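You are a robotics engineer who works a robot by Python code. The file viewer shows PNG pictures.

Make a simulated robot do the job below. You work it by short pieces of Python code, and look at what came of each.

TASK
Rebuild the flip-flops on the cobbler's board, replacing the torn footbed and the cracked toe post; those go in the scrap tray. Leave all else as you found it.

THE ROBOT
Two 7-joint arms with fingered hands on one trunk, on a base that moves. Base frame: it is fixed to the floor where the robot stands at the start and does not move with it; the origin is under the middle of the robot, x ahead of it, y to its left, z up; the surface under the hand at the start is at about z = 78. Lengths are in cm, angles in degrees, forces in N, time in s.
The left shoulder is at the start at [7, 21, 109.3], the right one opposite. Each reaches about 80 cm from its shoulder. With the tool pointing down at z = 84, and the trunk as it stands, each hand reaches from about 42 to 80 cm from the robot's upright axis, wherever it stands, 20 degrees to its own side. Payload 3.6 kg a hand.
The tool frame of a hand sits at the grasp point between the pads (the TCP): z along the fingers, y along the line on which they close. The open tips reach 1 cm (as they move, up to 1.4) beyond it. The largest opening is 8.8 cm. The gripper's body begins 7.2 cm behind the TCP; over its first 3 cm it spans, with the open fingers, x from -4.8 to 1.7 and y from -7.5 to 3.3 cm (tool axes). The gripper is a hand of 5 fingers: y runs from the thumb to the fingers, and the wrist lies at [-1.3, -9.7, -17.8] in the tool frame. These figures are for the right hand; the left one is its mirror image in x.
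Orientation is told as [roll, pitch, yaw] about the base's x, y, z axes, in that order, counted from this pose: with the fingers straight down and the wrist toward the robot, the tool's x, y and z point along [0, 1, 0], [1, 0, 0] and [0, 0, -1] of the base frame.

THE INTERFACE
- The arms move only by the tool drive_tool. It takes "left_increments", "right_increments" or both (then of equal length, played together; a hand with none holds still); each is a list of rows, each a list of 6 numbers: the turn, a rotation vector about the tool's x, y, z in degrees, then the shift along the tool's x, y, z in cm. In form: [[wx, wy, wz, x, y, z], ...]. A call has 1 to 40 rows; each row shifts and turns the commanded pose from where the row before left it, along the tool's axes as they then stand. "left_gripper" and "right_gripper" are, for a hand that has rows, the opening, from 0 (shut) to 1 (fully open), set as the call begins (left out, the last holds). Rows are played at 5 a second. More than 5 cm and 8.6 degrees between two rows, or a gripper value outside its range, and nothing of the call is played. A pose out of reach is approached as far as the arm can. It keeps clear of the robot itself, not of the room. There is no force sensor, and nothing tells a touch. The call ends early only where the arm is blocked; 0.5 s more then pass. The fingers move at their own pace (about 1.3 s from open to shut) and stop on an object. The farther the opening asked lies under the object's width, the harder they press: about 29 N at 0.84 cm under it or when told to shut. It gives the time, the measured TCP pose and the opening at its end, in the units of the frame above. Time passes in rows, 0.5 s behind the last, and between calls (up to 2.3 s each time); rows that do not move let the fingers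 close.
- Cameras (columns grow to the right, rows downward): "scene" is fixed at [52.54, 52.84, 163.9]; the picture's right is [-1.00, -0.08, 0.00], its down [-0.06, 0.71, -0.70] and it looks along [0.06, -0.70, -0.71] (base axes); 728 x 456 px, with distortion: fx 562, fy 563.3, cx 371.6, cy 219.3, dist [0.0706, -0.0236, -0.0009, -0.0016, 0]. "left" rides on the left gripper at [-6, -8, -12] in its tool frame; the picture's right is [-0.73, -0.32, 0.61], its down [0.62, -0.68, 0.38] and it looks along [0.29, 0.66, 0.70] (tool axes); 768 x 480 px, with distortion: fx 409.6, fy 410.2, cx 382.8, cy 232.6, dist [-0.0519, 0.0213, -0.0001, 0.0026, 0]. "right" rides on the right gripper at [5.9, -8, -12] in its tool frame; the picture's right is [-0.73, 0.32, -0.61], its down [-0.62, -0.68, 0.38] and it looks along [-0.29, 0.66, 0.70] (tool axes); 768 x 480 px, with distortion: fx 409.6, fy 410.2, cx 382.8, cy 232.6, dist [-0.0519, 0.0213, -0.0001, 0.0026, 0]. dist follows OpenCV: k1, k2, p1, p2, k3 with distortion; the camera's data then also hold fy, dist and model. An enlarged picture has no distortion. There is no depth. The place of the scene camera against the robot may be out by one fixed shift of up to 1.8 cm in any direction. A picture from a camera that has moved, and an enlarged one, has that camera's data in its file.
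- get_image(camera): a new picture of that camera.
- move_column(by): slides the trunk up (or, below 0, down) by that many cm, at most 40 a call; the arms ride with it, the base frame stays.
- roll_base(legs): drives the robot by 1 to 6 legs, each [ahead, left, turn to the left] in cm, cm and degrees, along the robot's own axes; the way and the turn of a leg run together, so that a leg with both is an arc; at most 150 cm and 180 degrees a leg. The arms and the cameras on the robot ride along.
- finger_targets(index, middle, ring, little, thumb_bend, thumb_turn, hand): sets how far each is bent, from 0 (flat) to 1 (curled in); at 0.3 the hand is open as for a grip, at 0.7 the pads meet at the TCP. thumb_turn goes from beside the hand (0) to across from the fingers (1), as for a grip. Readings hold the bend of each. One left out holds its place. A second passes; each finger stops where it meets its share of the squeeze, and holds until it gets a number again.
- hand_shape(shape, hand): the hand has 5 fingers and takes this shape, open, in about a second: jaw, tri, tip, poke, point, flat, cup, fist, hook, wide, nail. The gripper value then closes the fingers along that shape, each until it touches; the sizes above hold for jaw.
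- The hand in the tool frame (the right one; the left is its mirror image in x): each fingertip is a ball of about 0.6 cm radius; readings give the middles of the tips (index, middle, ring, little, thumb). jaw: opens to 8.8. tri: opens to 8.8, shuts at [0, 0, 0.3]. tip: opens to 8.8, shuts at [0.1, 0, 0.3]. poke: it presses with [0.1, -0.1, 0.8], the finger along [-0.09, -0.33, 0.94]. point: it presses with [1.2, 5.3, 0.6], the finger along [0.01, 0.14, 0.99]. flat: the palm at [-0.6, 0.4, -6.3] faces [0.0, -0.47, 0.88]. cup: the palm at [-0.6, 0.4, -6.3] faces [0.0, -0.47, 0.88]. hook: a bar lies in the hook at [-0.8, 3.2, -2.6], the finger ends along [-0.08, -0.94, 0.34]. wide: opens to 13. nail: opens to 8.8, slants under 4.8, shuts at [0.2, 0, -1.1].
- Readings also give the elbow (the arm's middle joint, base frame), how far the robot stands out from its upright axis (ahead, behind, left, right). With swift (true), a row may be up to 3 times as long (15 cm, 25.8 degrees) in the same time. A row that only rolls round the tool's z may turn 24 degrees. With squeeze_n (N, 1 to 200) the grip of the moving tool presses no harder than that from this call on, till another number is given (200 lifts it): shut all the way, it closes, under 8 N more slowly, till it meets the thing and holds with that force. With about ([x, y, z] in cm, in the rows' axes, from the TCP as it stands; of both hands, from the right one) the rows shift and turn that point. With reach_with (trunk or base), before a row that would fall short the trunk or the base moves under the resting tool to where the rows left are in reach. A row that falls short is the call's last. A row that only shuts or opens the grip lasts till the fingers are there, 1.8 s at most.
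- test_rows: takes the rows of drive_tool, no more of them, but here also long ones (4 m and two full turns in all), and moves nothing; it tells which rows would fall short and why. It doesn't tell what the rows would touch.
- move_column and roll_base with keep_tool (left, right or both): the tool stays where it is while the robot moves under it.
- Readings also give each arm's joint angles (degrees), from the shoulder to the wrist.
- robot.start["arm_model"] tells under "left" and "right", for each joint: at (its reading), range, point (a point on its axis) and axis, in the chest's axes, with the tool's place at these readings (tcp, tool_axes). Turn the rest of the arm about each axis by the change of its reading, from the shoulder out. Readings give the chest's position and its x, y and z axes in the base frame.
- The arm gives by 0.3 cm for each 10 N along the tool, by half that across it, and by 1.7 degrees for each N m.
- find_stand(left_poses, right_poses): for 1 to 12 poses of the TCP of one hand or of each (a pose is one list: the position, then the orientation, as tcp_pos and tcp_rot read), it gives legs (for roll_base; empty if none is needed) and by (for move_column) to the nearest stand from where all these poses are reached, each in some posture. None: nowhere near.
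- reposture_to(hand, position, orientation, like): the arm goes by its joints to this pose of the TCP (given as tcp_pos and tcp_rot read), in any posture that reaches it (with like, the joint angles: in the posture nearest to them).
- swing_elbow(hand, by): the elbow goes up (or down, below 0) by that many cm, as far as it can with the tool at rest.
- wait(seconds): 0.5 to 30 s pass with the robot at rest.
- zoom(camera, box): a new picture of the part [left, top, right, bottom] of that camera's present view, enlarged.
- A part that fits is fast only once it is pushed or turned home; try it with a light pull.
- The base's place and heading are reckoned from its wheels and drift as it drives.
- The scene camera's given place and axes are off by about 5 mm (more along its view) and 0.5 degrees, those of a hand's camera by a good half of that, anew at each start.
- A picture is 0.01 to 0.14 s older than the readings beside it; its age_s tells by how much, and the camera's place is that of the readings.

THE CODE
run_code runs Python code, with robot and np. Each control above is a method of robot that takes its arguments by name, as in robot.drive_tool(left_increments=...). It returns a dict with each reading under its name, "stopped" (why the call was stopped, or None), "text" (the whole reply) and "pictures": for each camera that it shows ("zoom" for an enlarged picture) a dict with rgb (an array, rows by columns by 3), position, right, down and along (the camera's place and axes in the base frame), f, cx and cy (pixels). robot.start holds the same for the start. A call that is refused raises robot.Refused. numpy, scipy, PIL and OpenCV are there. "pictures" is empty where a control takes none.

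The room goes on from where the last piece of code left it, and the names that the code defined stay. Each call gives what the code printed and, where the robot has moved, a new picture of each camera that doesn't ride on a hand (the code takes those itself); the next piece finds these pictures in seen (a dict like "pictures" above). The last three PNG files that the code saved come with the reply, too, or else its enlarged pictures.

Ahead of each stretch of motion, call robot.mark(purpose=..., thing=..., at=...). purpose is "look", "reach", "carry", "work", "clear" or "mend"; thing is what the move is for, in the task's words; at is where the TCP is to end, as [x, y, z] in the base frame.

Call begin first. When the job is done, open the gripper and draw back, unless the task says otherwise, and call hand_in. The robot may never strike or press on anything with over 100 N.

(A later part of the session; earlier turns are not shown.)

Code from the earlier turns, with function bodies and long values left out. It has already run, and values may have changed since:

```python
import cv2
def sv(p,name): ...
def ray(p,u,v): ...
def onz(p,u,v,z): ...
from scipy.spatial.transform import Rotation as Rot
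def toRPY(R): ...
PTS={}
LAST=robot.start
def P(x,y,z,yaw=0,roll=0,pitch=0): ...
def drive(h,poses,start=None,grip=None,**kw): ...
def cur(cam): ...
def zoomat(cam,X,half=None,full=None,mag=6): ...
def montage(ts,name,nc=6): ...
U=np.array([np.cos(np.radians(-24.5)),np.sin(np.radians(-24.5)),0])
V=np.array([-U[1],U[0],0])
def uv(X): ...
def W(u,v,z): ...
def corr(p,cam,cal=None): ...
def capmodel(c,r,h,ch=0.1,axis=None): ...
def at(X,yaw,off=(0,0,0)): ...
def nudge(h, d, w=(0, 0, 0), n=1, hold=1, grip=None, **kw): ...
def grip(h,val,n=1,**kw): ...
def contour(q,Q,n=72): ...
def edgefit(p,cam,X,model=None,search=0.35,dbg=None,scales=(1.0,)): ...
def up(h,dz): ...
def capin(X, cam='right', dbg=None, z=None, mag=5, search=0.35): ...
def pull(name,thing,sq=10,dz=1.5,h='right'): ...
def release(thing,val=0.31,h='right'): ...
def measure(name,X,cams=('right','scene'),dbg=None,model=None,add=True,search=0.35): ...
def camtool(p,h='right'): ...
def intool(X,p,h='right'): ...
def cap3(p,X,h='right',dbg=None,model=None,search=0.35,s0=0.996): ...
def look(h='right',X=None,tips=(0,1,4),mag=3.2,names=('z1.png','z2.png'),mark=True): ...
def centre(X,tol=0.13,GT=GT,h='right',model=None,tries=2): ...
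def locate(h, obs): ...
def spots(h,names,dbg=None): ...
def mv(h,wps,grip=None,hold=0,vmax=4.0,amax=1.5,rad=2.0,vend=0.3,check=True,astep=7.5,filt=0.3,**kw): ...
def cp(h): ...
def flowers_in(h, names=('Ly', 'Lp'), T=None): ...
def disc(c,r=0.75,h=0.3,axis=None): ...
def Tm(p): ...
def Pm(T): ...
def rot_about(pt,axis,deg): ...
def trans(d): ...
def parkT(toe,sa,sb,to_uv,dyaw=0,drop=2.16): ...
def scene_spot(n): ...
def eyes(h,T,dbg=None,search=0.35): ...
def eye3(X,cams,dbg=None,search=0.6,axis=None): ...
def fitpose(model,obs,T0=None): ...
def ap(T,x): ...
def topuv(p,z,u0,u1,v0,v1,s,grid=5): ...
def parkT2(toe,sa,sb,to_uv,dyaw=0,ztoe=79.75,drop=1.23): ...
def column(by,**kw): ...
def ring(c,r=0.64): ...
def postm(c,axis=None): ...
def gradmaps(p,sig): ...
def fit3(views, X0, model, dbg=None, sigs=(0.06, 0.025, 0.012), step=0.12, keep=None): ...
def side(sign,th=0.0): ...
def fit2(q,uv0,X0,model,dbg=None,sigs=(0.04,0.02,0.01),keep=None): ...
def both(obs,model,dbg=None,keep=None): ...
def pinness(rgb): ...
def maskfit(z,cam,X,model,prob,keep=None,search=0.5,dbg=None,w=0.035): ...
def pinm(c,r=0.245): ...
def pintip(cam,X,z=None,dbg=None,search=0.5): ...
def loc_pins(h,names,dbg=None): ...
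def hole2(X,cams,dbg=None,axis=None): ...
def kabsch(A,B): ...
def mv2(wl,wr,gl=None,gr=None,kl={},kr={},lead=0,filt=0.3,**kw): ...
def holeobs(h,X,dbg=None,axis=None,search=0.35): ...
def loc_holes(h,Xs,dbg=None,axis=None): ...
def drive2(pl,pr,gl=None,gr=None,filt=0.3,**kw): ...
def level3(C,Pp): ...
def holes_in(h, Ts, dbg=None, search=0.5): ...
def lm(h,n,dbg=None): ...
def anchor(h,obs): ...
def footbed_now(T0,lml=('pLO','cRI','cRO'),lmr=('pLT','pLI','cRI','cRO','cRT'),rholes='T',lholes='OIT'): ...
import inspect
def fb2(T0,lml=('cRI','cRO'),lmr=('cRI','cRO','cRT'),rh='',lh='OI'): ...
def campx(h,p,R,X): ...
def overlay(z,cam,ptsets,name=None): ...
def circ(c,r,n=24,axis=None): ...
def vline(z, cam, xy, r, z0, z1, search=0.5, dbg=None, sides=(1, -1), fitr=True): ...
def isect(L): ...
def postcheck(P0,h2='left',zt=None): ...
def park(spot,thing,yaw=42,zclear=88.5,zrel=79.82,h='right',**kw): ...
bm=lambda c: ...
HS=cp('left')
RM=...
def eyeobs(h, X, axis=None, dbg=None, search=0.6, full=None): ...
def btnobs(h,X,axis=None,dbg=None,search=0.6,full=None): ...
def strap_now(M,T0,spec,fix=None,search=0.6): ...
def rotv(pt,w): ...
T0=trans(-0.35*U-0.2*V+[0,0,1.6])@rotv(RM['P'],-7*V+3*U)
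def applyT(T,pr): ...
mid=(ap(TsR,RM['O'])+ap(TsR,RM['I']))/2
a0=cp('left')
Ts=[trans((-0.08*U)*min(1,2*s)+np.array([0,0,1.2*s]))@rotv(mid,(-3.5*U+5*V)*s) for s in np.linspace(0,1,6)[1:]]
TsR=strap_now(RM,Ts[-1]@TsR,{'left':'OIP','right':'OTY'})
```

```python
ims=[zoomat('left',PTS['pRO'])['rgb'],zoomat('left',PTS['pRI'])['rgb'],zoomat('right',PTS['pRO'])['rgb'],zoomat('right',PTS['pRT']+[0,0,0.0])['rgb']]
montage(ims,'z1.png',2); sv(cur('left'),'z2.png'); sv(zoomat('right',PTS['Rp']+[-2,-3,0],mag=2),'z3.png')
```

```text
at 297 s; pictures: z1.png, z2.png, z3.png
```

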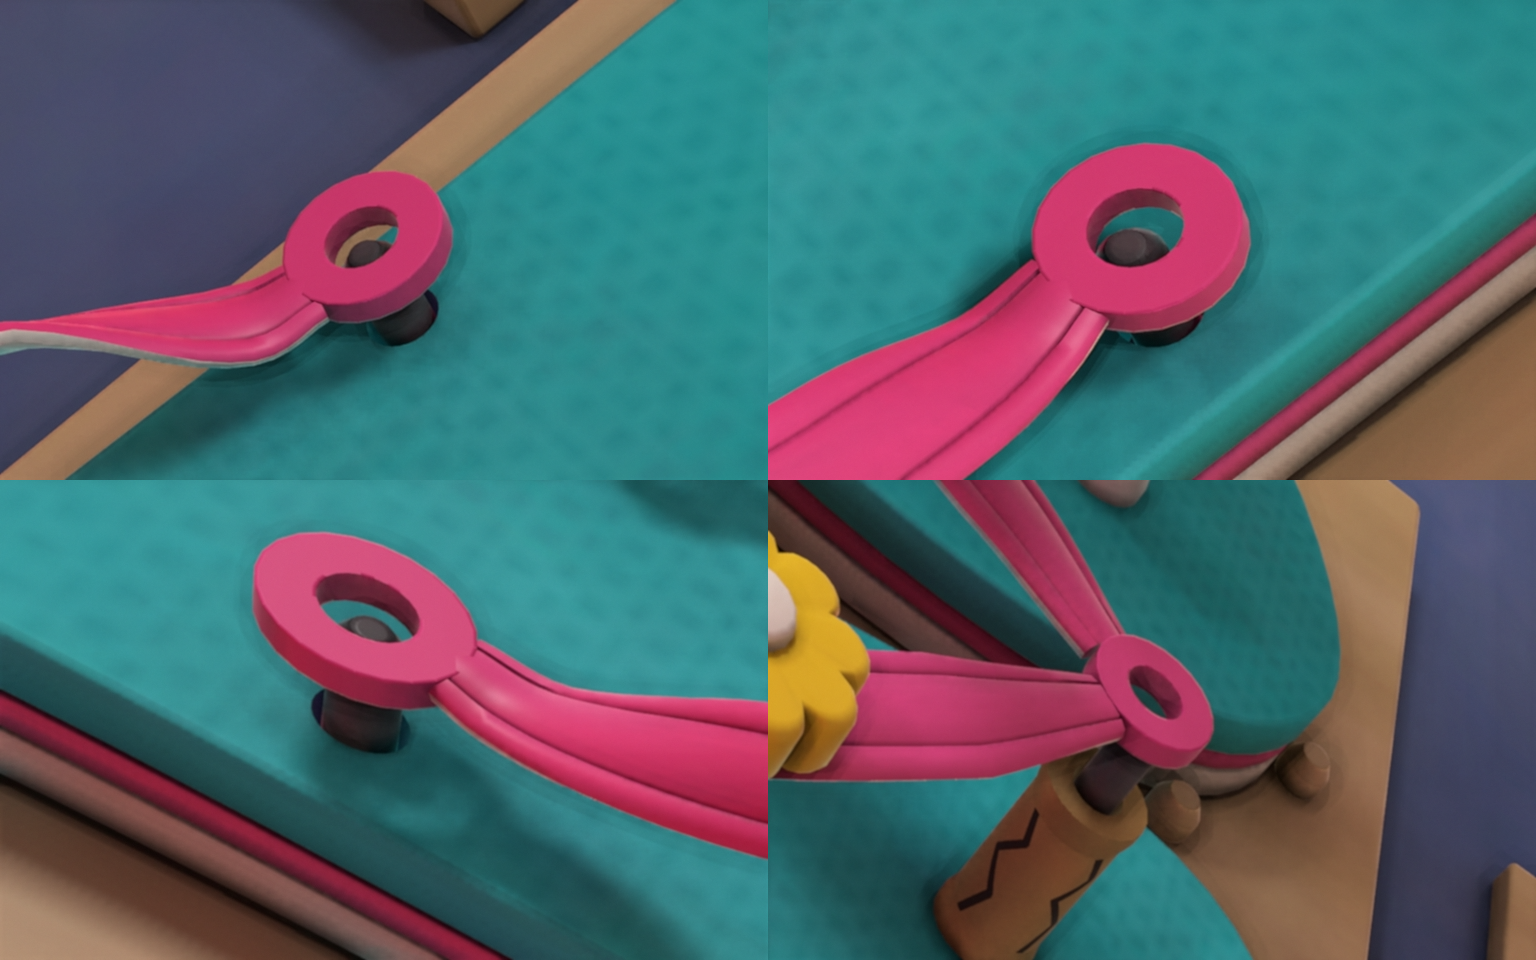

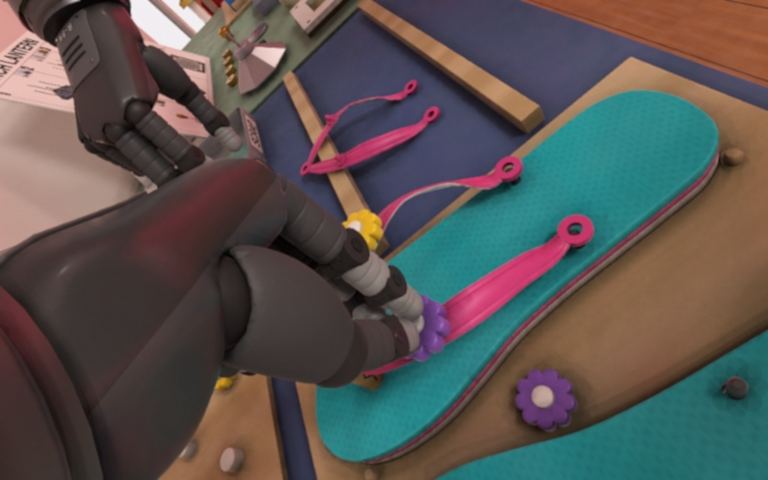

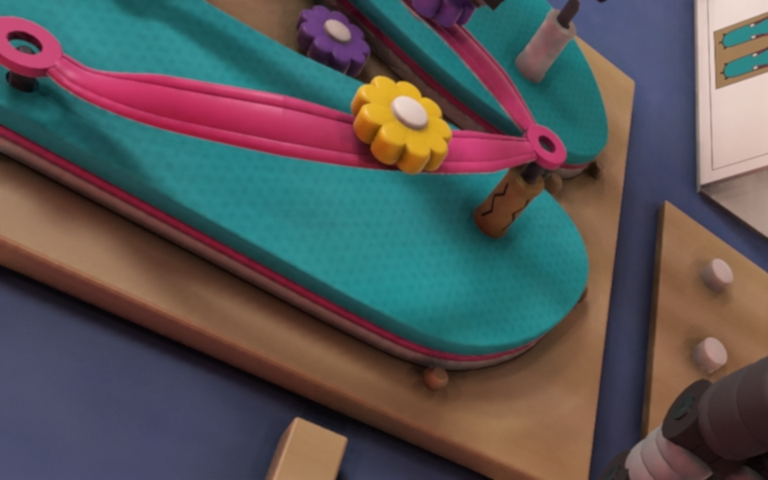

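```python
TsR=strap_now(RM,TsR,{'left':'OIY','right':'OTY'})
print(cp('left')[0],toRPY(cp('left')[1]),ap(TsR,RM['P']))
sv(zoomat('left',ap(TsR,RM['P']),mag=3.5),'z2.png'); sv(zoomat('scene',ap(TsR,RM['P']),mag=6),'z3.png')
```

```text
fit res [0.12 0.08 0.12 0.12 0.11 0.12] rot [-1.97 -0.06  0.61]
    rot uvz -1.7682655122730053 -0.8733027439897848 0.6115140543214942
    T [-0.1   0.08  1.04]
    O [-0.   -0.13  1.  ]
    I [-0.06 -0.14  0.83]
    Y [-0.07  0.08  1.1 ]
    P [-0.14  0.07  0.89]
[ 46.13 -23.79  87.25] [  -4.78   -3.79 -117.84] [ 45.73 -23.72  86.32]
at 297 s; pictures: z1.png, z2.png, z3.png
```

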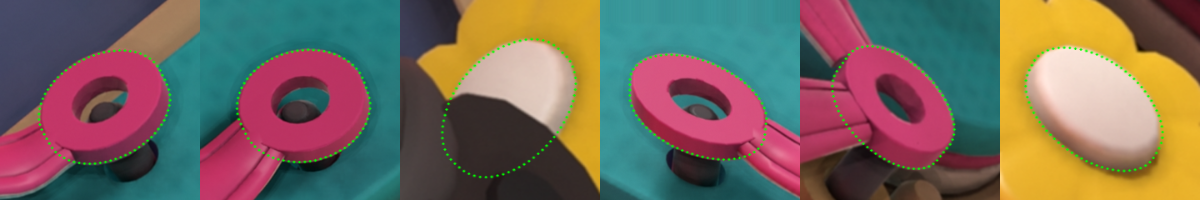

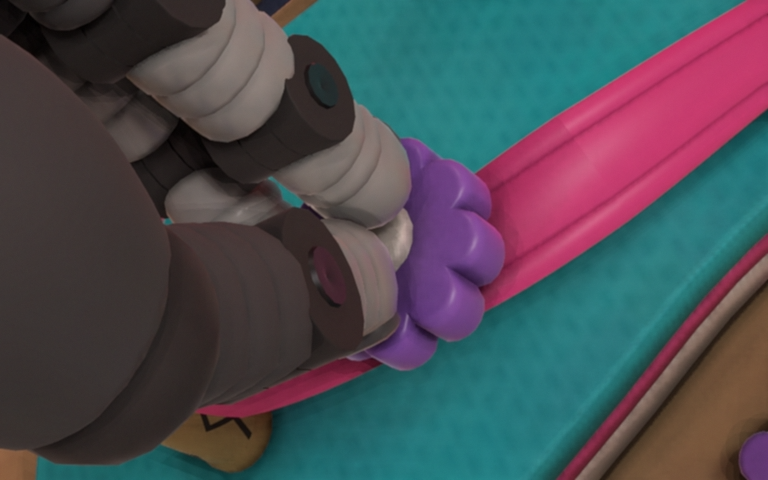

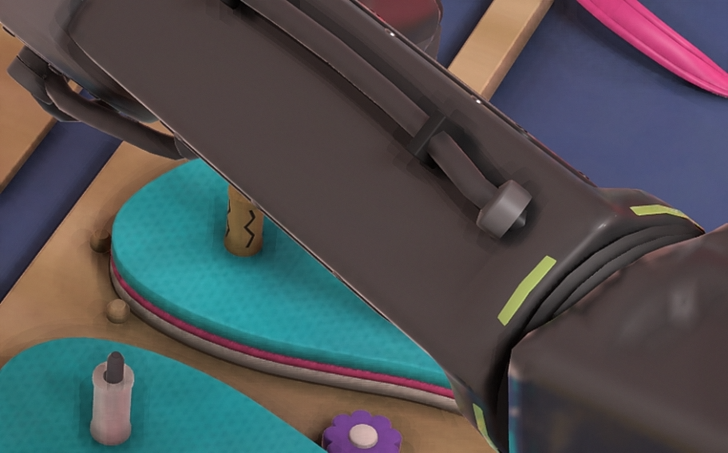

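```python
robot.mark(purpose='mend',thing='strap',at=list(HS[0]))
grip('left',0.52,n=1)
sv(cur('left'),'z2.png'); sv(zoomat('right',PTS['Rp']+[-2,-3,0],mag=2),'z3.png')
```

```text
left t 298.4 [45.98, -23.9, 87.32] [-4.6, -3.7, -117.8] w 4.5 q [82.4, -1.2, -93.4, 51.6, 126.5, -71.6, -72.7] chest [-3.42, -11.72, 112.58]
   err [-0.15 -0.11  0.07] [-0.   -0.21  0.05]
   tips [[-0.67, 2.86, 0.29], [0.62, 2.83, 0.26], [2.13, -0.61, -4.7], [3.04, -0.7, -5.11], [0.03, -2.99, 0.15]]
at 298 s; pictures: scene, z2.png, z3.png
```

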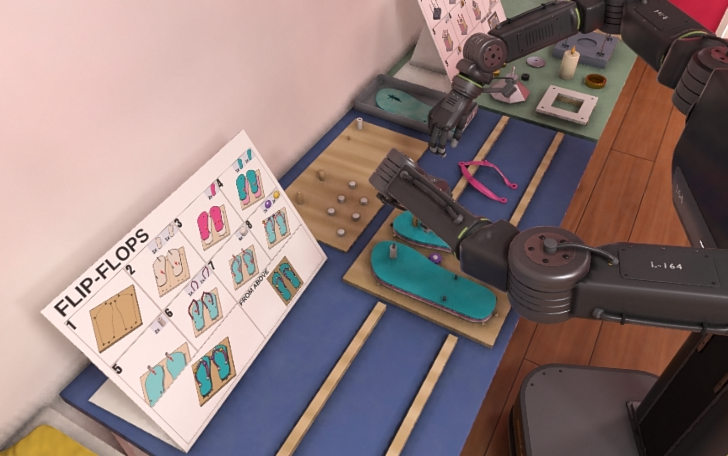

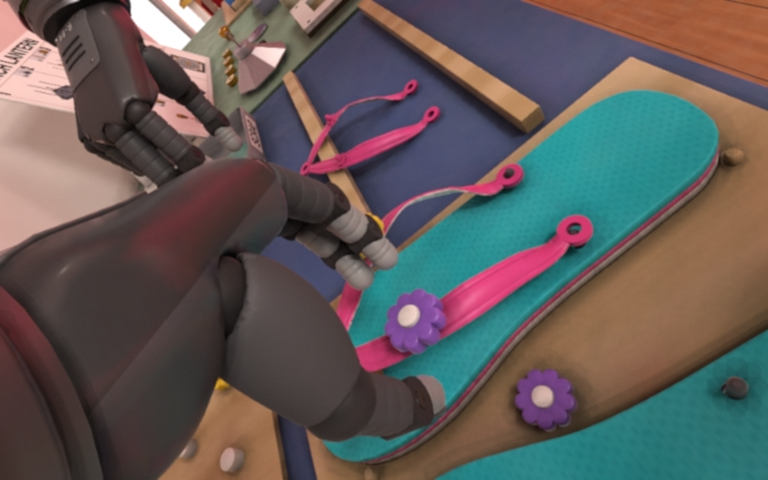

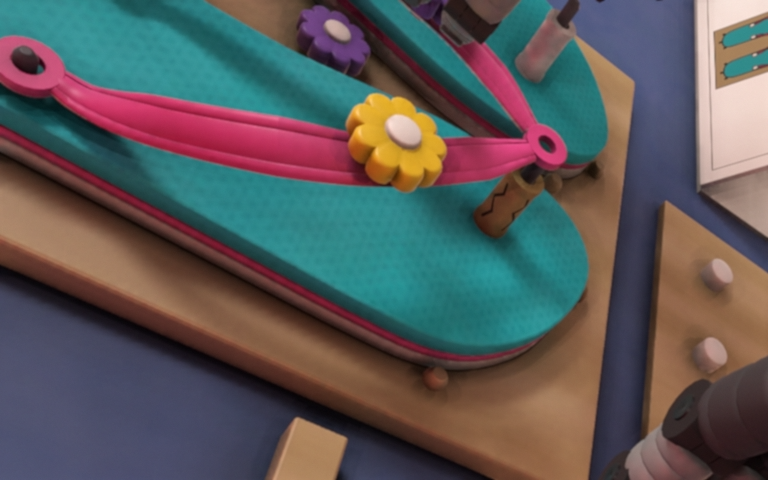

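```python
T0=trans([0,0,0.0])@rotv(ap(TsR,RM['I']),6*U)@TsR
fl,Hl=anchor('left',[lm('left',n) for n in ('pLI',)]); 
TsR=strap_now(RM,T0,{'left':'OIP','right':'OTY'},fix={'left':fl})
print(ap(TsR,RM['P']),Hl[0],cp('left')[0])
ims=[zoomat('left',PTS['pRO'])['rgb'],zoomat('left',PTS['pRI'])['rgb'],zoomat('right',PTS['pRO'])['rgb'],zoomat('right',PTS['pRT']+[0,0,0.0])['rgb']]
montage(ims,'z2.png',2)
```

```text
anchor left [-0.05  0.2   0.    0.05  0.01 -0.01] [0.01]
   fit res [0.07 0.01 0.05 0.04 0.06 0.03] rot [ 3.66 -2.96  1.38]
    rot uvz 4.553547852334006 -1.1757741321709834 1.3799345657968638
    T [-0.14  0.07  1.05]
    O [0.04 0.01 0.4 ]
    I [-0.1  -0.01  0.84]
    Y [-0.06 -0.13  0.59]
    P [-0.22 -0.17  1.1 ]
[ 45.56 -23.9   86.53] [ 46.   -23.69  87.31] [ 46.13 -23.79  87.25]
at 298 s; pictures: z1.png, z2.png
```

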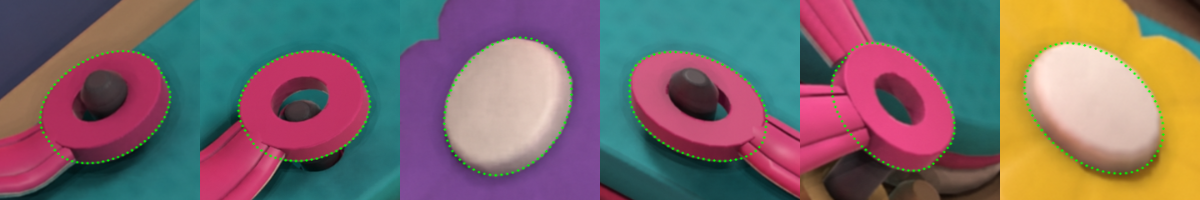

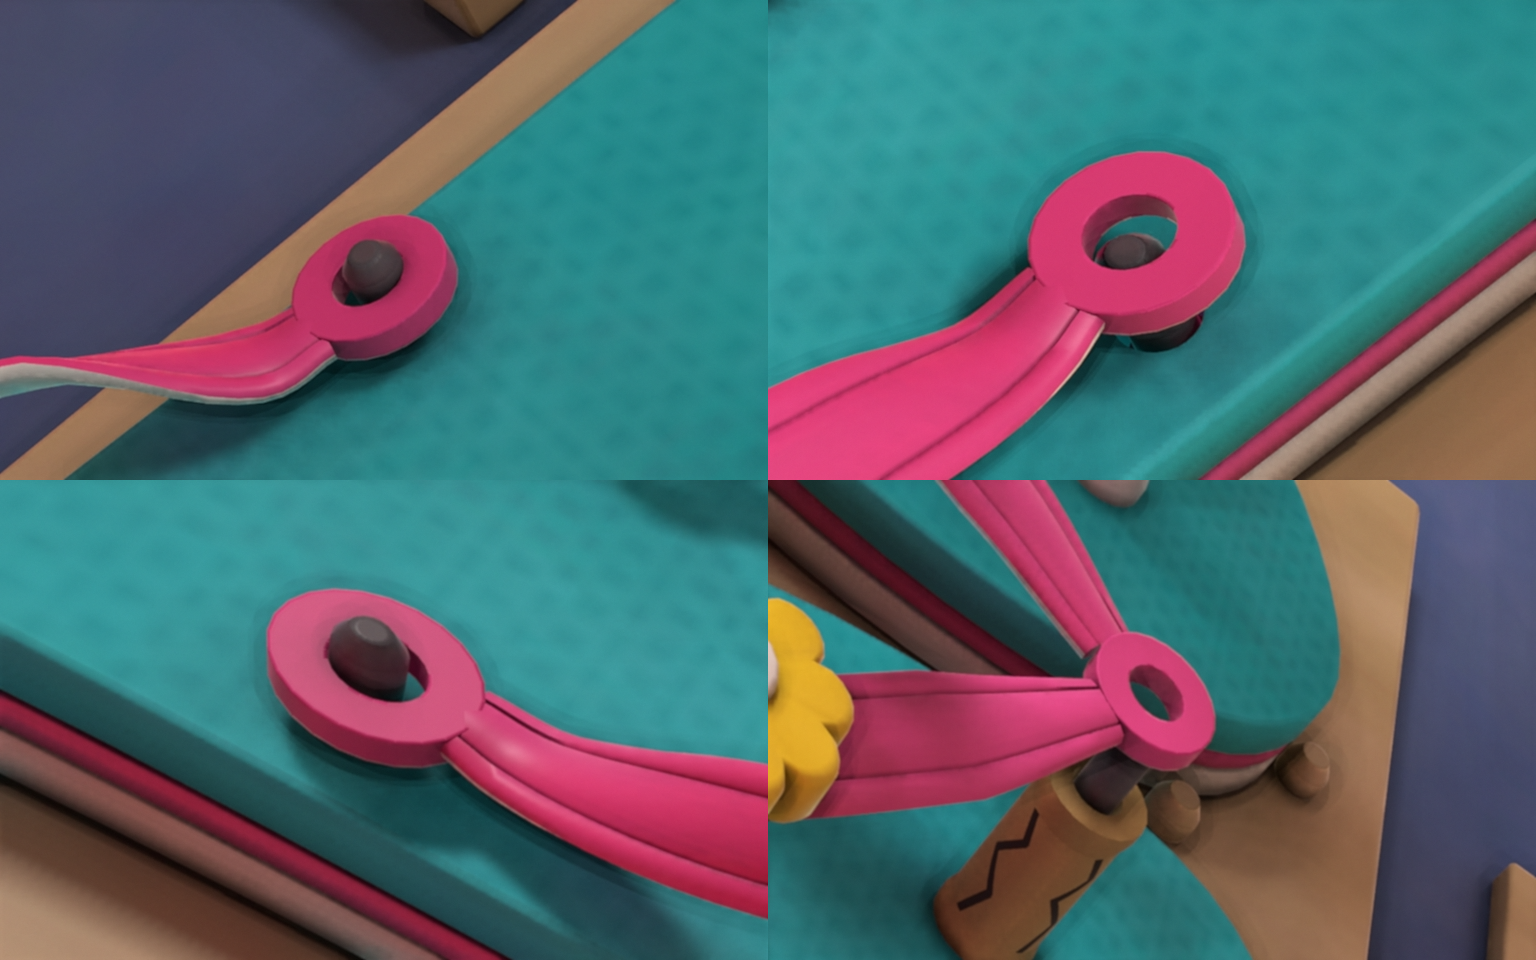

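```python
Rn=Rot.from_rotvec(np.radians(6*U-1*V)).as_matrix()@P(0,0,0,-118)[1]
Pb=ap(TsR,RM['P']); Tdes=np.array([0.2,-0.03,-0.38])
pn=cp('left')[0]+(Pb-Rn@Tdes-Hl[0]); print(pn)
robot.mark(purpose='mend',thing='strap',at=list(pn))
mv('left',[(pn+[0,0,0.9],Rn),(pn,Rn)],rad=0.4,astep=4,amax=0.5,vend=0.15,filt=0)
a=zoomat('left',Pb,mag=3.5); z,u_,v_=btnobs('left',Pb,TsR[:3,:3]); X=onz(corr(z,'left'),u_,v_,Pb[2]); print(X,intool(X,z,'left'))
sv(a,'z1.png'); sv(zoomat('right',PTS['Rp']+[-2,-3,0],mag=2),'z3.png')
```

```text
[ 45.52 -23.9   86.09]
left t 301.0 [45.51, -23.96, 86.2] [0.4, 5.9, -117.8] w 4.5 q [87.1, -0.4, -100.5, 61.6, 120.7, -63.2, -65.4] chest [-3.42, -11.67, 112.39]
   err [-0.01 -0.06  0.11] [-0.02  0.28  0.19]
[ 45.57 -24.1   86.53] [ 0.06 -0.02 -0.34]
at 301 s; pictures: scene, z1.png, z3.png
```

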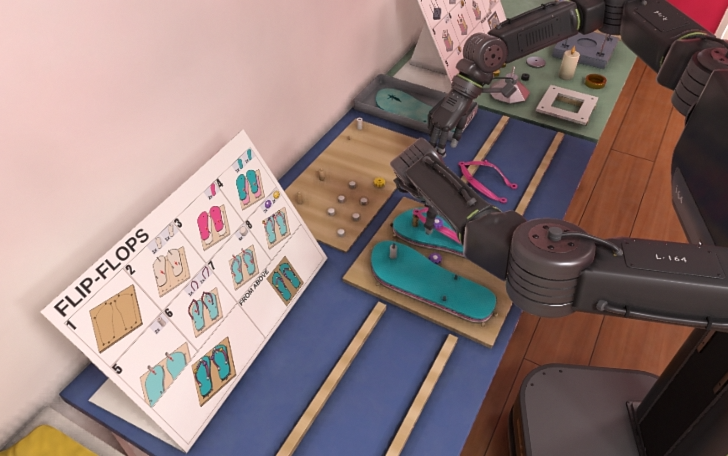

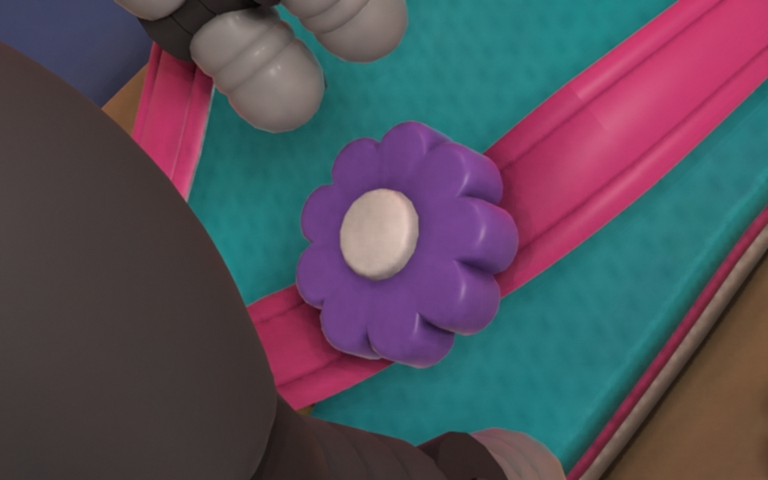

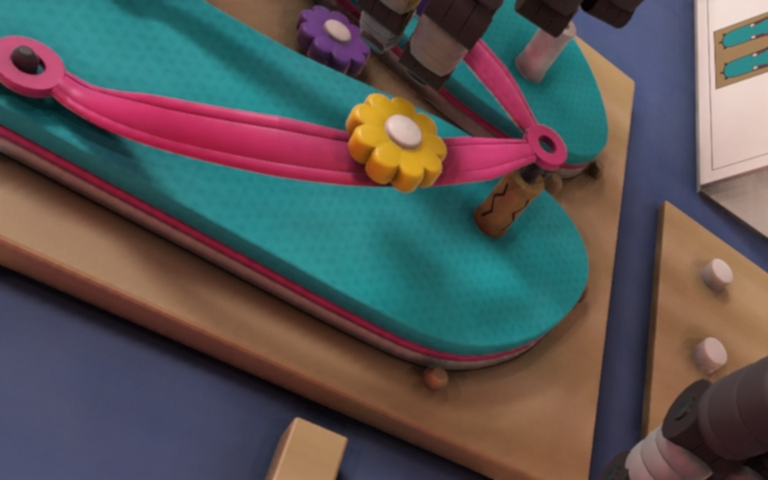

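```python
nudge('left',cp('left')[1]@np.array([-0.2,0,0.04]),n=1,hold=0)
grip('left',0,n=5,squeeze_n=6)
TsR=strap_now(RM,TsR,{'left':'OIP','right':'OTY'})
z,u_,v_=btnobs('left',Pb,TsR[:3,:3]); X=onz(corr(z,'left'),u_,v_,Pb[2]); print(X,intool(X,z,'left'))
sv(zoomat('left',Pb,mag=3.5),'z2.png'); sv(zoomat('scene',Pb,mag=6),'z3.png')
```

```text
left t 301.6 [45.36, -23.82, 86.16] [0.4, 5.8, -117.8] w 4.5 q [87.1, 0.0, -100.6, 62.5, 120.5, -62.8, -65.0] chest [-3.42, -11.66, 112.39]
   err [ 0.01 -0.02  0.11] [-0.11  0.32  0.19]
left t 304.3 [45.36, -23.83, 86.16] [0.4, 5.8, -117.8] w 1.99 q [87.1, 0.0, -100.6, 62.5, 120.5, -62.8, -65.0] chest [-3.42, -11.67, 112.39]
   err [ 0.01 -0.03  0.11] [-0.11  0.32  0.19]
   tips [[-0.69, 1.32, 0.3], [0.83, 1.45, 0.28], [2.02, -0.47, -5.33], [3.12, -0.64, -5.66], [0.04, -1.74, 0.24]]
   fit res [0.04 0.01 0.03 0.02 0.05 0.03] rot [ 4.06 -3.02  1.79]
    rot uvz 4.945370933055843 -1.0694490903110285 1.7851620431166153
    T [-0.19  0.04  1.17]
    O [ 0.02 -0.1   0.51]
    I [-0.16 -0.12  0.99]
    Y [-0.07 -0.21  0.7 ]
    P [-0.28 -0.25  1.25]
[ 45.52 -24.09  86.53] [ 0.33  0.02 -0.34]
at 304 s; pictures: scene, z1.png, z2.png, z3.png
```

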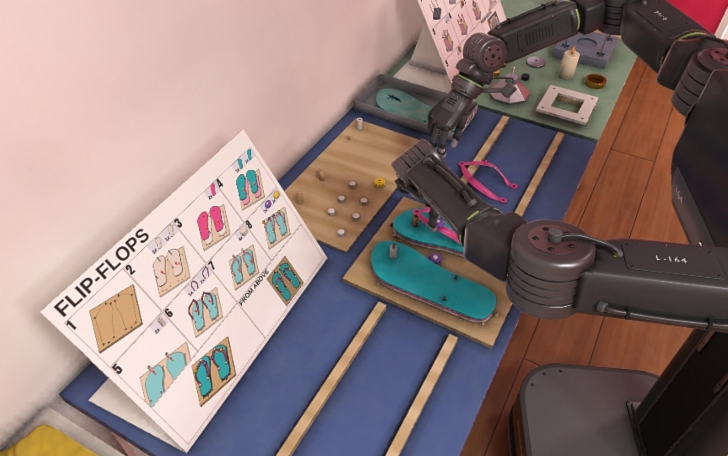

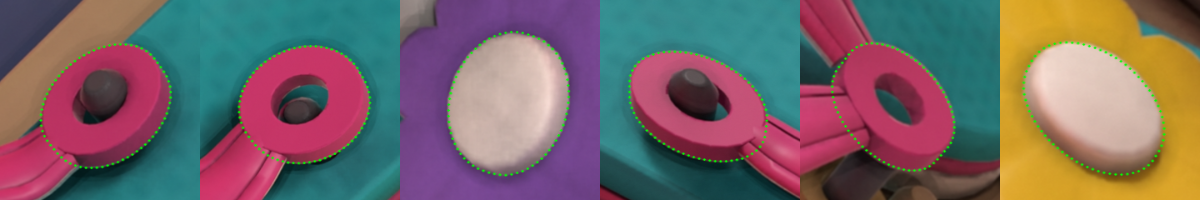

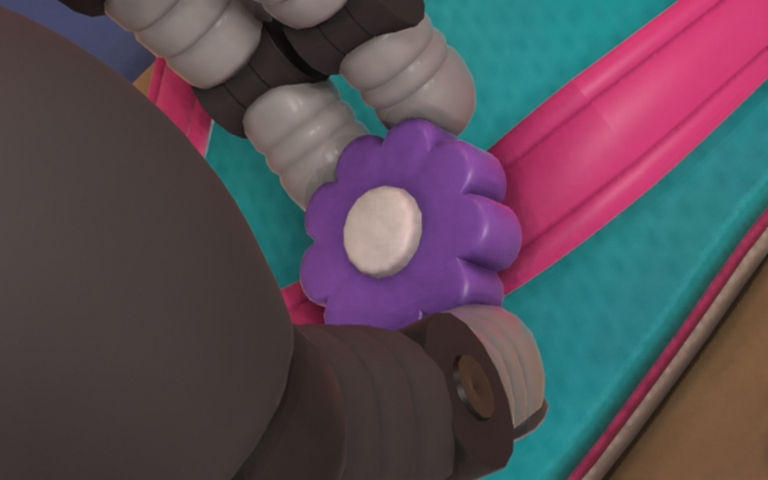

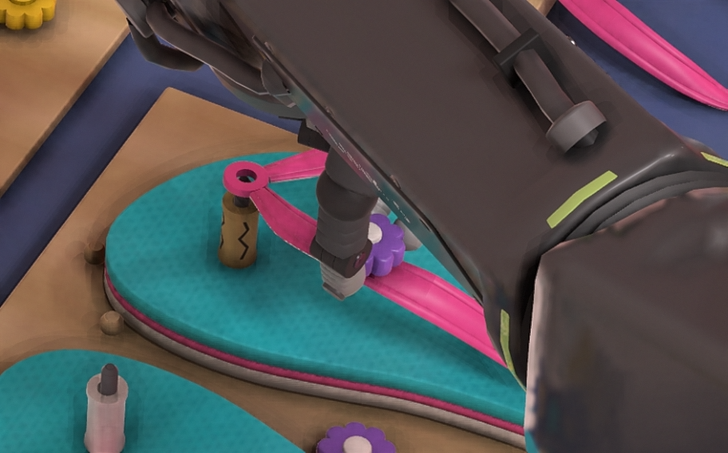

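```python
robot.mark(purpose='carry',thing='strap',at=list(cp('left')[0]+[0,0,1.1]))
a0=cp('left'); ds=[-0.13*U-0.03*V+[0,0,0.08],-0.17*U-0.04*V+[0,0,0.3],-0.18*U-0.04*V+[0,0,0.6],-0.18*U-0.04*V+[0,0,0.9],-0.18*U-0.04*V+[0,0,1.1]]
drive('left',[(a0[0]+d,a0[1]) for d in ds],start=a0)
TsR=strap_now(RM,trans(ds[-1])@TsR,{'left':'OIP','right':'OTY'}); print(LAST['left_fingertips'])
sv(zoomat('left',ap(TsR,RM['P']),mag=3.5),'z2.png'); sv(zoomat('right',PTS['Rp']+[-2,-3,0],mag=2),'z3.png')
```

```text
left t 305.7 [44.97, -23.81, 87.03] [0.6, 5.9, -117.9] w 1.99 q [88.1, 0.8, -100.0, 64.4, 120.4, -63.1, -63.7] chest [-3.45, -11.68, 112.39]
   err [-0.2  -0.05 -0.12] [-0.12  0.1   0.07]
   fit res [0.15 0.05 0.06 0.07 0.23 0.05] rot [ 3.8  -7.46  1.78]
    rot uvz 6.547828670718054 -5.211972327315662 1.7815474819490351
    T [-0.36 -0.11  2.5 ]
    O [ 0.11 -0.09  0.81]
    I [-0.09 -0.13  1.44]
    Y [-0.31 -0.37  1.57]
    P [-0.55 -0.42  2.26]
[[-0.69, 1.32, 0.3], [0.83, 1.45, 0.28], [2.09, -0.25, -5.51], [3.16, -0.48, -5.86], [0.02, -1.76, 0.25]]
at 306 s; pictures: scene, z1.png, z2.png, z3.png
```

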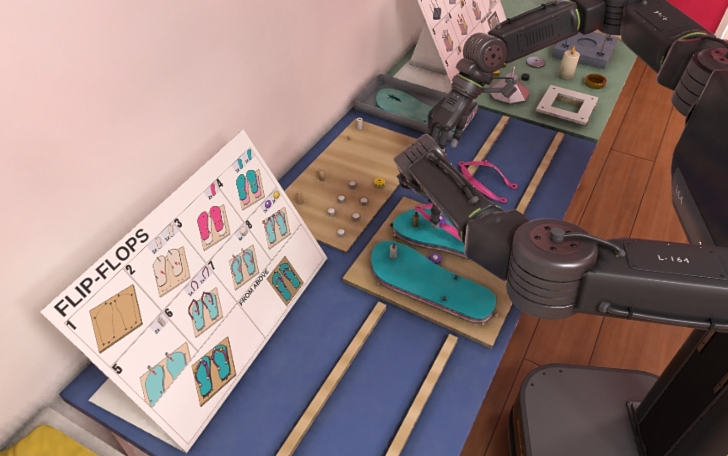

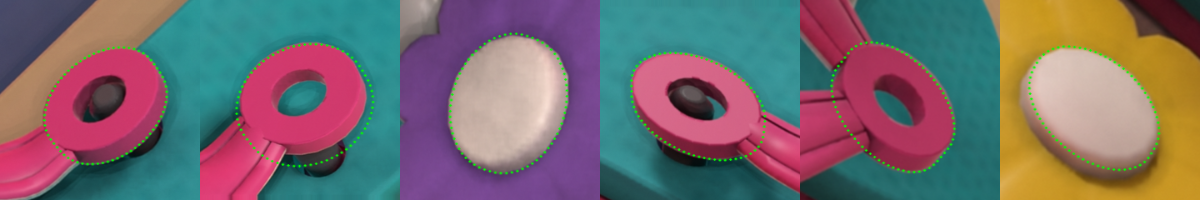

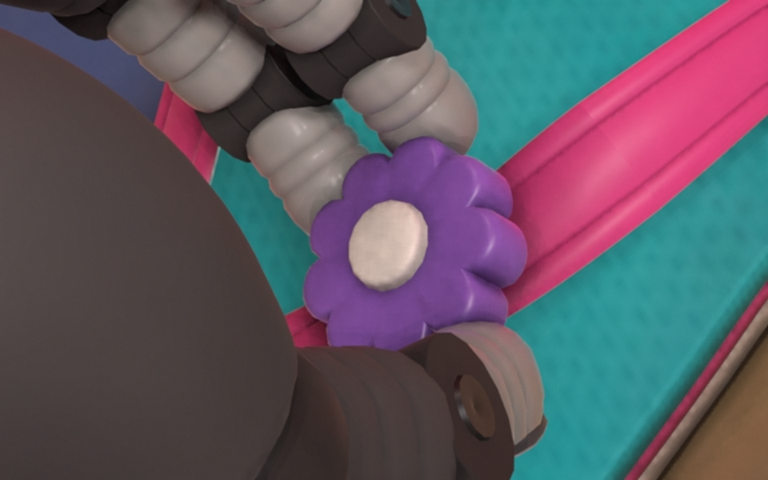

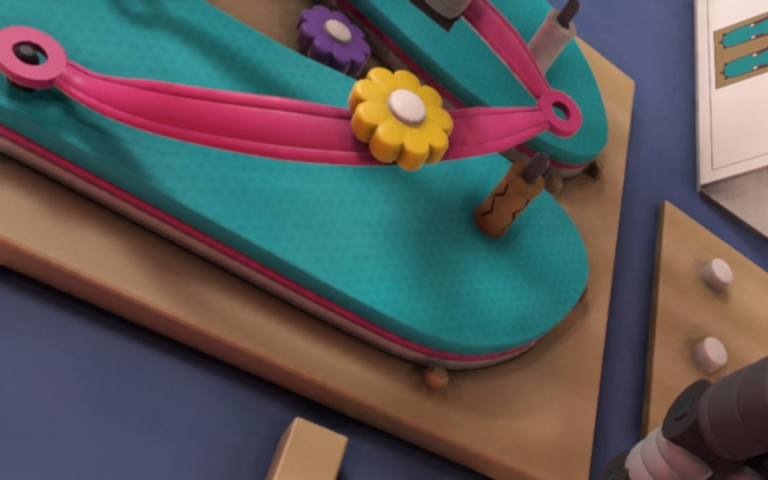

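```python
TsR=strap_now(RM,TsR,{'left':'OIP','right':'OTY'})
sv(zoomat('left',ap(TsR,RM['P']),mag=3.5),'z2.png')
ims=[zoomat('left',PTS['pRO'])['rgb'],zoomat('left',PTS['pRI'])['rgb'],zoomat('right',PTS['pRO'])['rgb'],zoomat('right',ap(TsR,RM['P']))['rgb']]
montage(ims,'z3.png',2)
```

```text
fit res [0.15 0.08 0.07 0.08 0.22 0.07] rot [ 4.03 -7.42  1.86]
    rot uvz 6.7409121812097 -5.081925904555234 1.8594641947294455
    T [-0.37 -0.12  2.48]
    O [ 0.1  -0.11  0.8 ]
    I [-0.11 -0.15  1.45]
    Y [-0.31 -0.38  1.54]
    P [-0.55 -0.44  2.26]
at 306 s; pictures: z1.png, z2.png, z3.png
```

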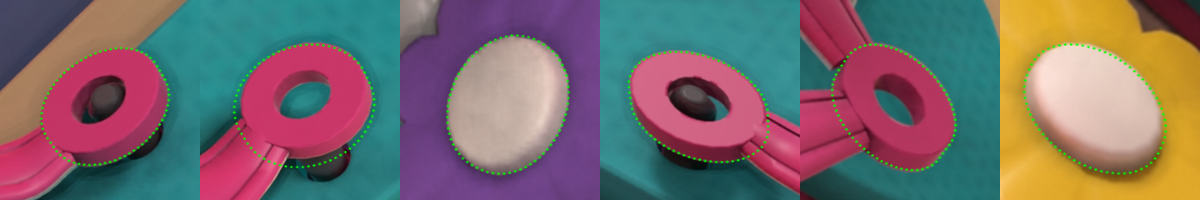

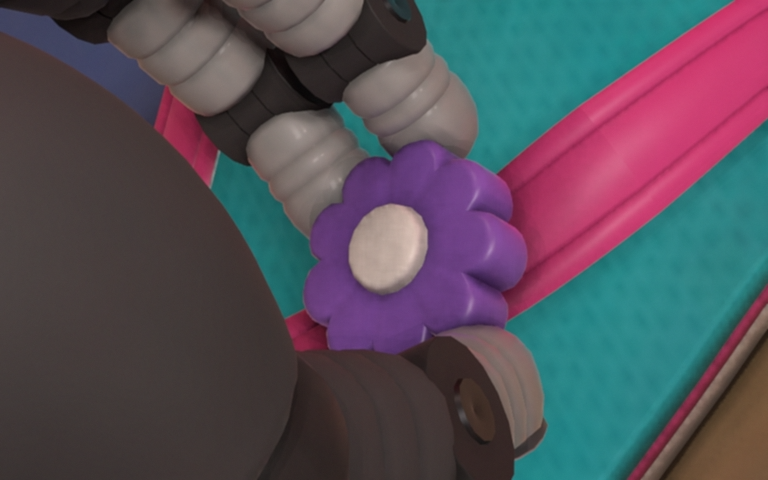

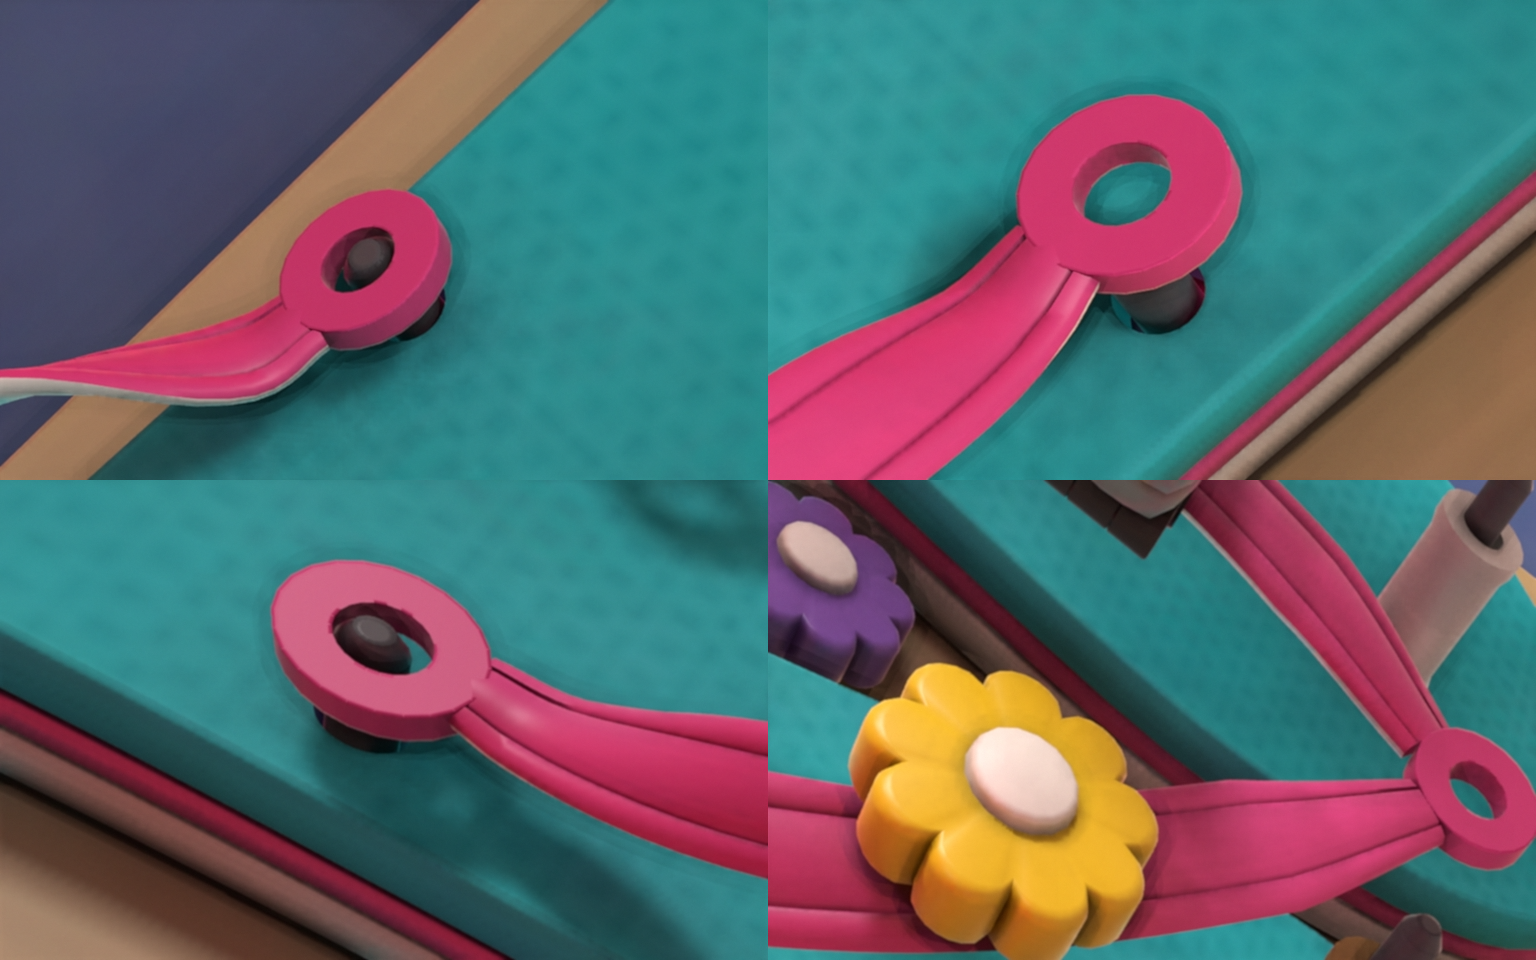

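```python
a0=cp('left'); ds=[-0.1*U+[0,0,0.15],-0.17*U+[0,0,0.45],-0.2*U+[0,0,0.8],-0.2*U+[0,0,1.2],-0.2*U+[0,0,1.5]]
drive('left',[(a0[0]+d,a0[1]) for d in ds],start=a0)
TsR=strap_now(RM,trans(ds[-1])@TsR,{'left':'OIP','right':'OTY'},search=0.9); print(LAST['left_fingertips'])
sv(zoomat('left',ap(TsR,RM['P']),mag=3.5),'z2.png'); sv(zoomat('right',PTS['Rp']+[-2,-3,0],mag=2),'z3.png')
```

```text
left t 307.3 [45.07, -23.75, 88.65] [0.9, 6.1, -117.9] w 1.82 q [89.5, 1.2, -99.2, 65.6, 120.2, -63.9, -62.3] chest [-3.4, -11.66, 112.39]
   err [ 0.08 -0.07 -0.  ] [-0.08 -0.26  0.04]
   fit res [0.38 0.02 0.02 0.1  0.14 0.09] rot [  2.97 -10.75  -0.43]
    rot uvz 7.1581793168546035 -8.55169270352896 -0.43341946199335074
    T [-0.52 -0.29  4.24]
    O [0.03 0.29 1.82]
    I [0.02 0.24 2.52]
    Y [-0.68 -0.37  2.99]
    P [-0.68 -0.41  3.75]
[[-0.69, 1.32, 0.3], [0.83, 1.45, 0.28], [2.09, -0.25, -5.51], [3.16, -0.48, -5.86], [-0.05, -1.7, 0.33]]
at 308 s; pictures: scene, z1.png, z2.png, z3.png
```

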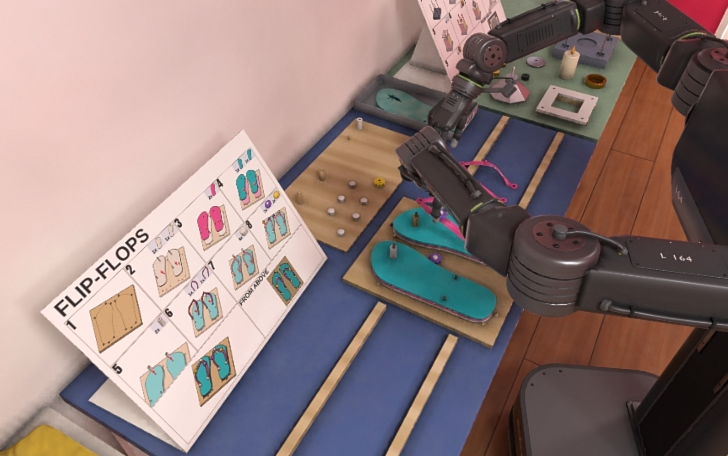

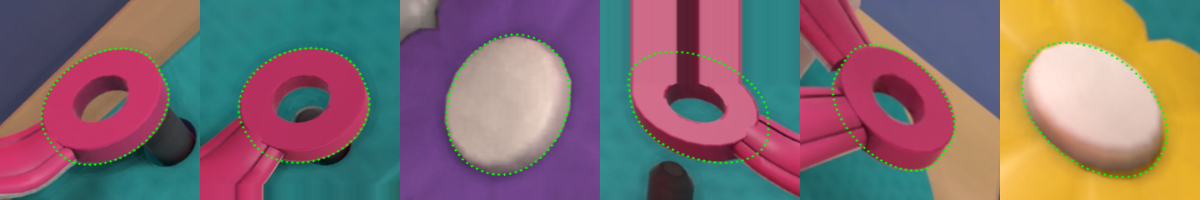

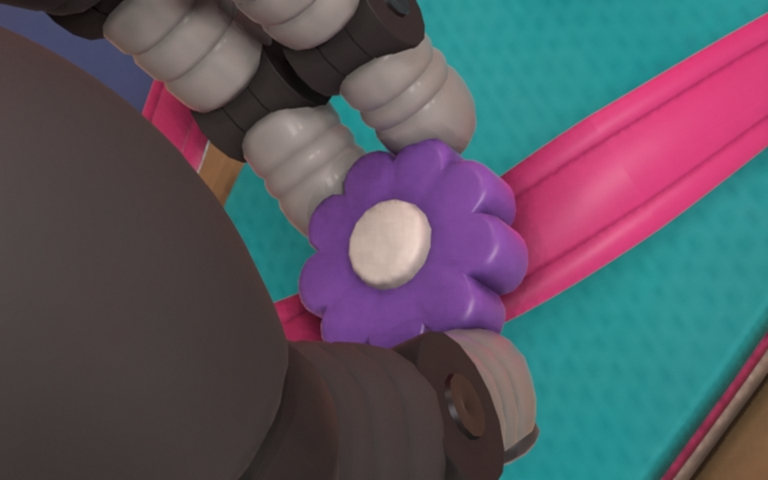

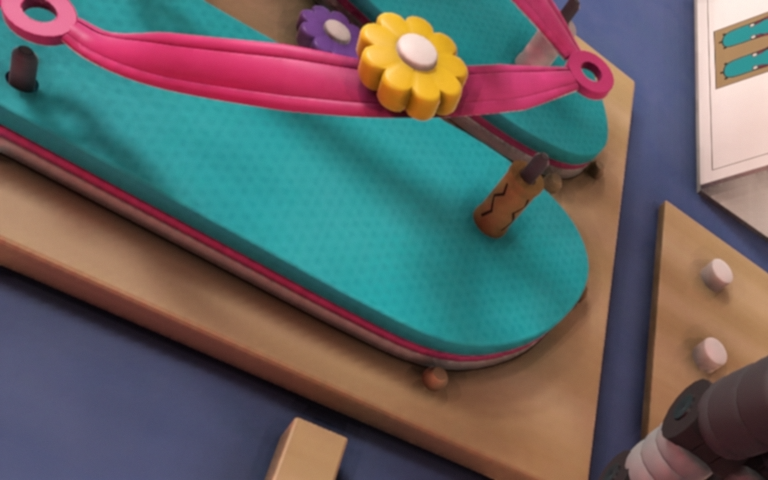

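```python
def strap_tool(M,T,h='left'):
    p,R=camtool(cur(h),h); return {n:(R.T@(ap(T,M[n])-p)).round(2) for n in M}
def pix_eyes(M,T,h='left',ns='OI'):
    out=[]; full=cur(h)
    for n in ns:
        z,u_,v_=eyeobs(h,ap(T,M[n]),T[:3,:3],None,0.9,full); q=corr(z,h); X=ap(T,M[n]); o,d=ray(q,u_,v_); Y=o+d*((X-o)@d); out.append(intool(Y,z,h).round(2))
    return out
print(pix_eyes(RM,TsR))
pl,Rl=cp('left'); HL0=(pl.copy(),Rl.copy()); TsR0=TsR.copy()
gl_=(W(44,11,88.6),Rl); gr_=at(np.r_[PTS['pRT'][:2],83.65],45,np.array([0.04,0.02,-0.85]))
robot.mark(purpose='reach',thing='cracked toe post',at=list(gr_[0]))
mv2([(pl+[0,0.8,0.9],Rl),(gl_[0]+[0,0,0.9],Rl),gl_],[(gr_[0]+[-0.5,-1.5,5.2],gr_[1]),(gr_[0]+[0,0,3.5],gr_[1]),gr_],kl=dict(amax=0.6,vmax=2.5),kr=dict(amax=1.0,vend=0.15,rad=1.5))
TsR=trans(cp('left')[0]-pl)@TsR; print(pix_eyes(RM,TsR),LAST['left_fingertips'])
sv(zoomat('left',ap(TsR,RM['P']),mag=3.5),'z2.png'); b=zoomat('right',PTS['pRT']-[0,0,1.5],mag=4); sv(b,'z1.png'); sv(cur('left'),'z3.png')
```

```text
[array([-6.55,  7.17,  4.76]), array([-6.86,  1.68,  4.62])]
left t 310.7 [44.29, -8.29, 88.63] [0.9, 6.1, -117.9] w 1.83 q [91.8, 28.2, -101.1, 88.6, 120.1, -64.4, -67.0] chest [-3.35, -11.57, 112.32]
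   err [-0.31 -0.05  0.03] [-0.36 -0.11 -0.05] [-0.08 -0.26  0.04]
right t 310.7 [49.58, -27.8, 82.71] [0.1, 0.1, 44.9] w 2.84 q [89.2, 52.6, -110.0, 103.3, 76.8, -33.5, 12.0] chest [-3.35, -11.57, 112.32]
   err [ 0.11  0.07 -0.09] [ 0.01  0.11 -0.02] [ 0.    0.14 -0.1 ]
[array([-6.48,  7.14,  4.74]), array([-6.84,  1.67,  4.55])] [[-0.69, 1.32, 0.3], [0.83, 1.45, 0.28], [2.09, -0.25, -5.51], [3.16, -0.48, -5.86], [0.12, -1.75, 0.2]]
at 311 s; pictures: scene, z2.png, z1.png, z3.png
```

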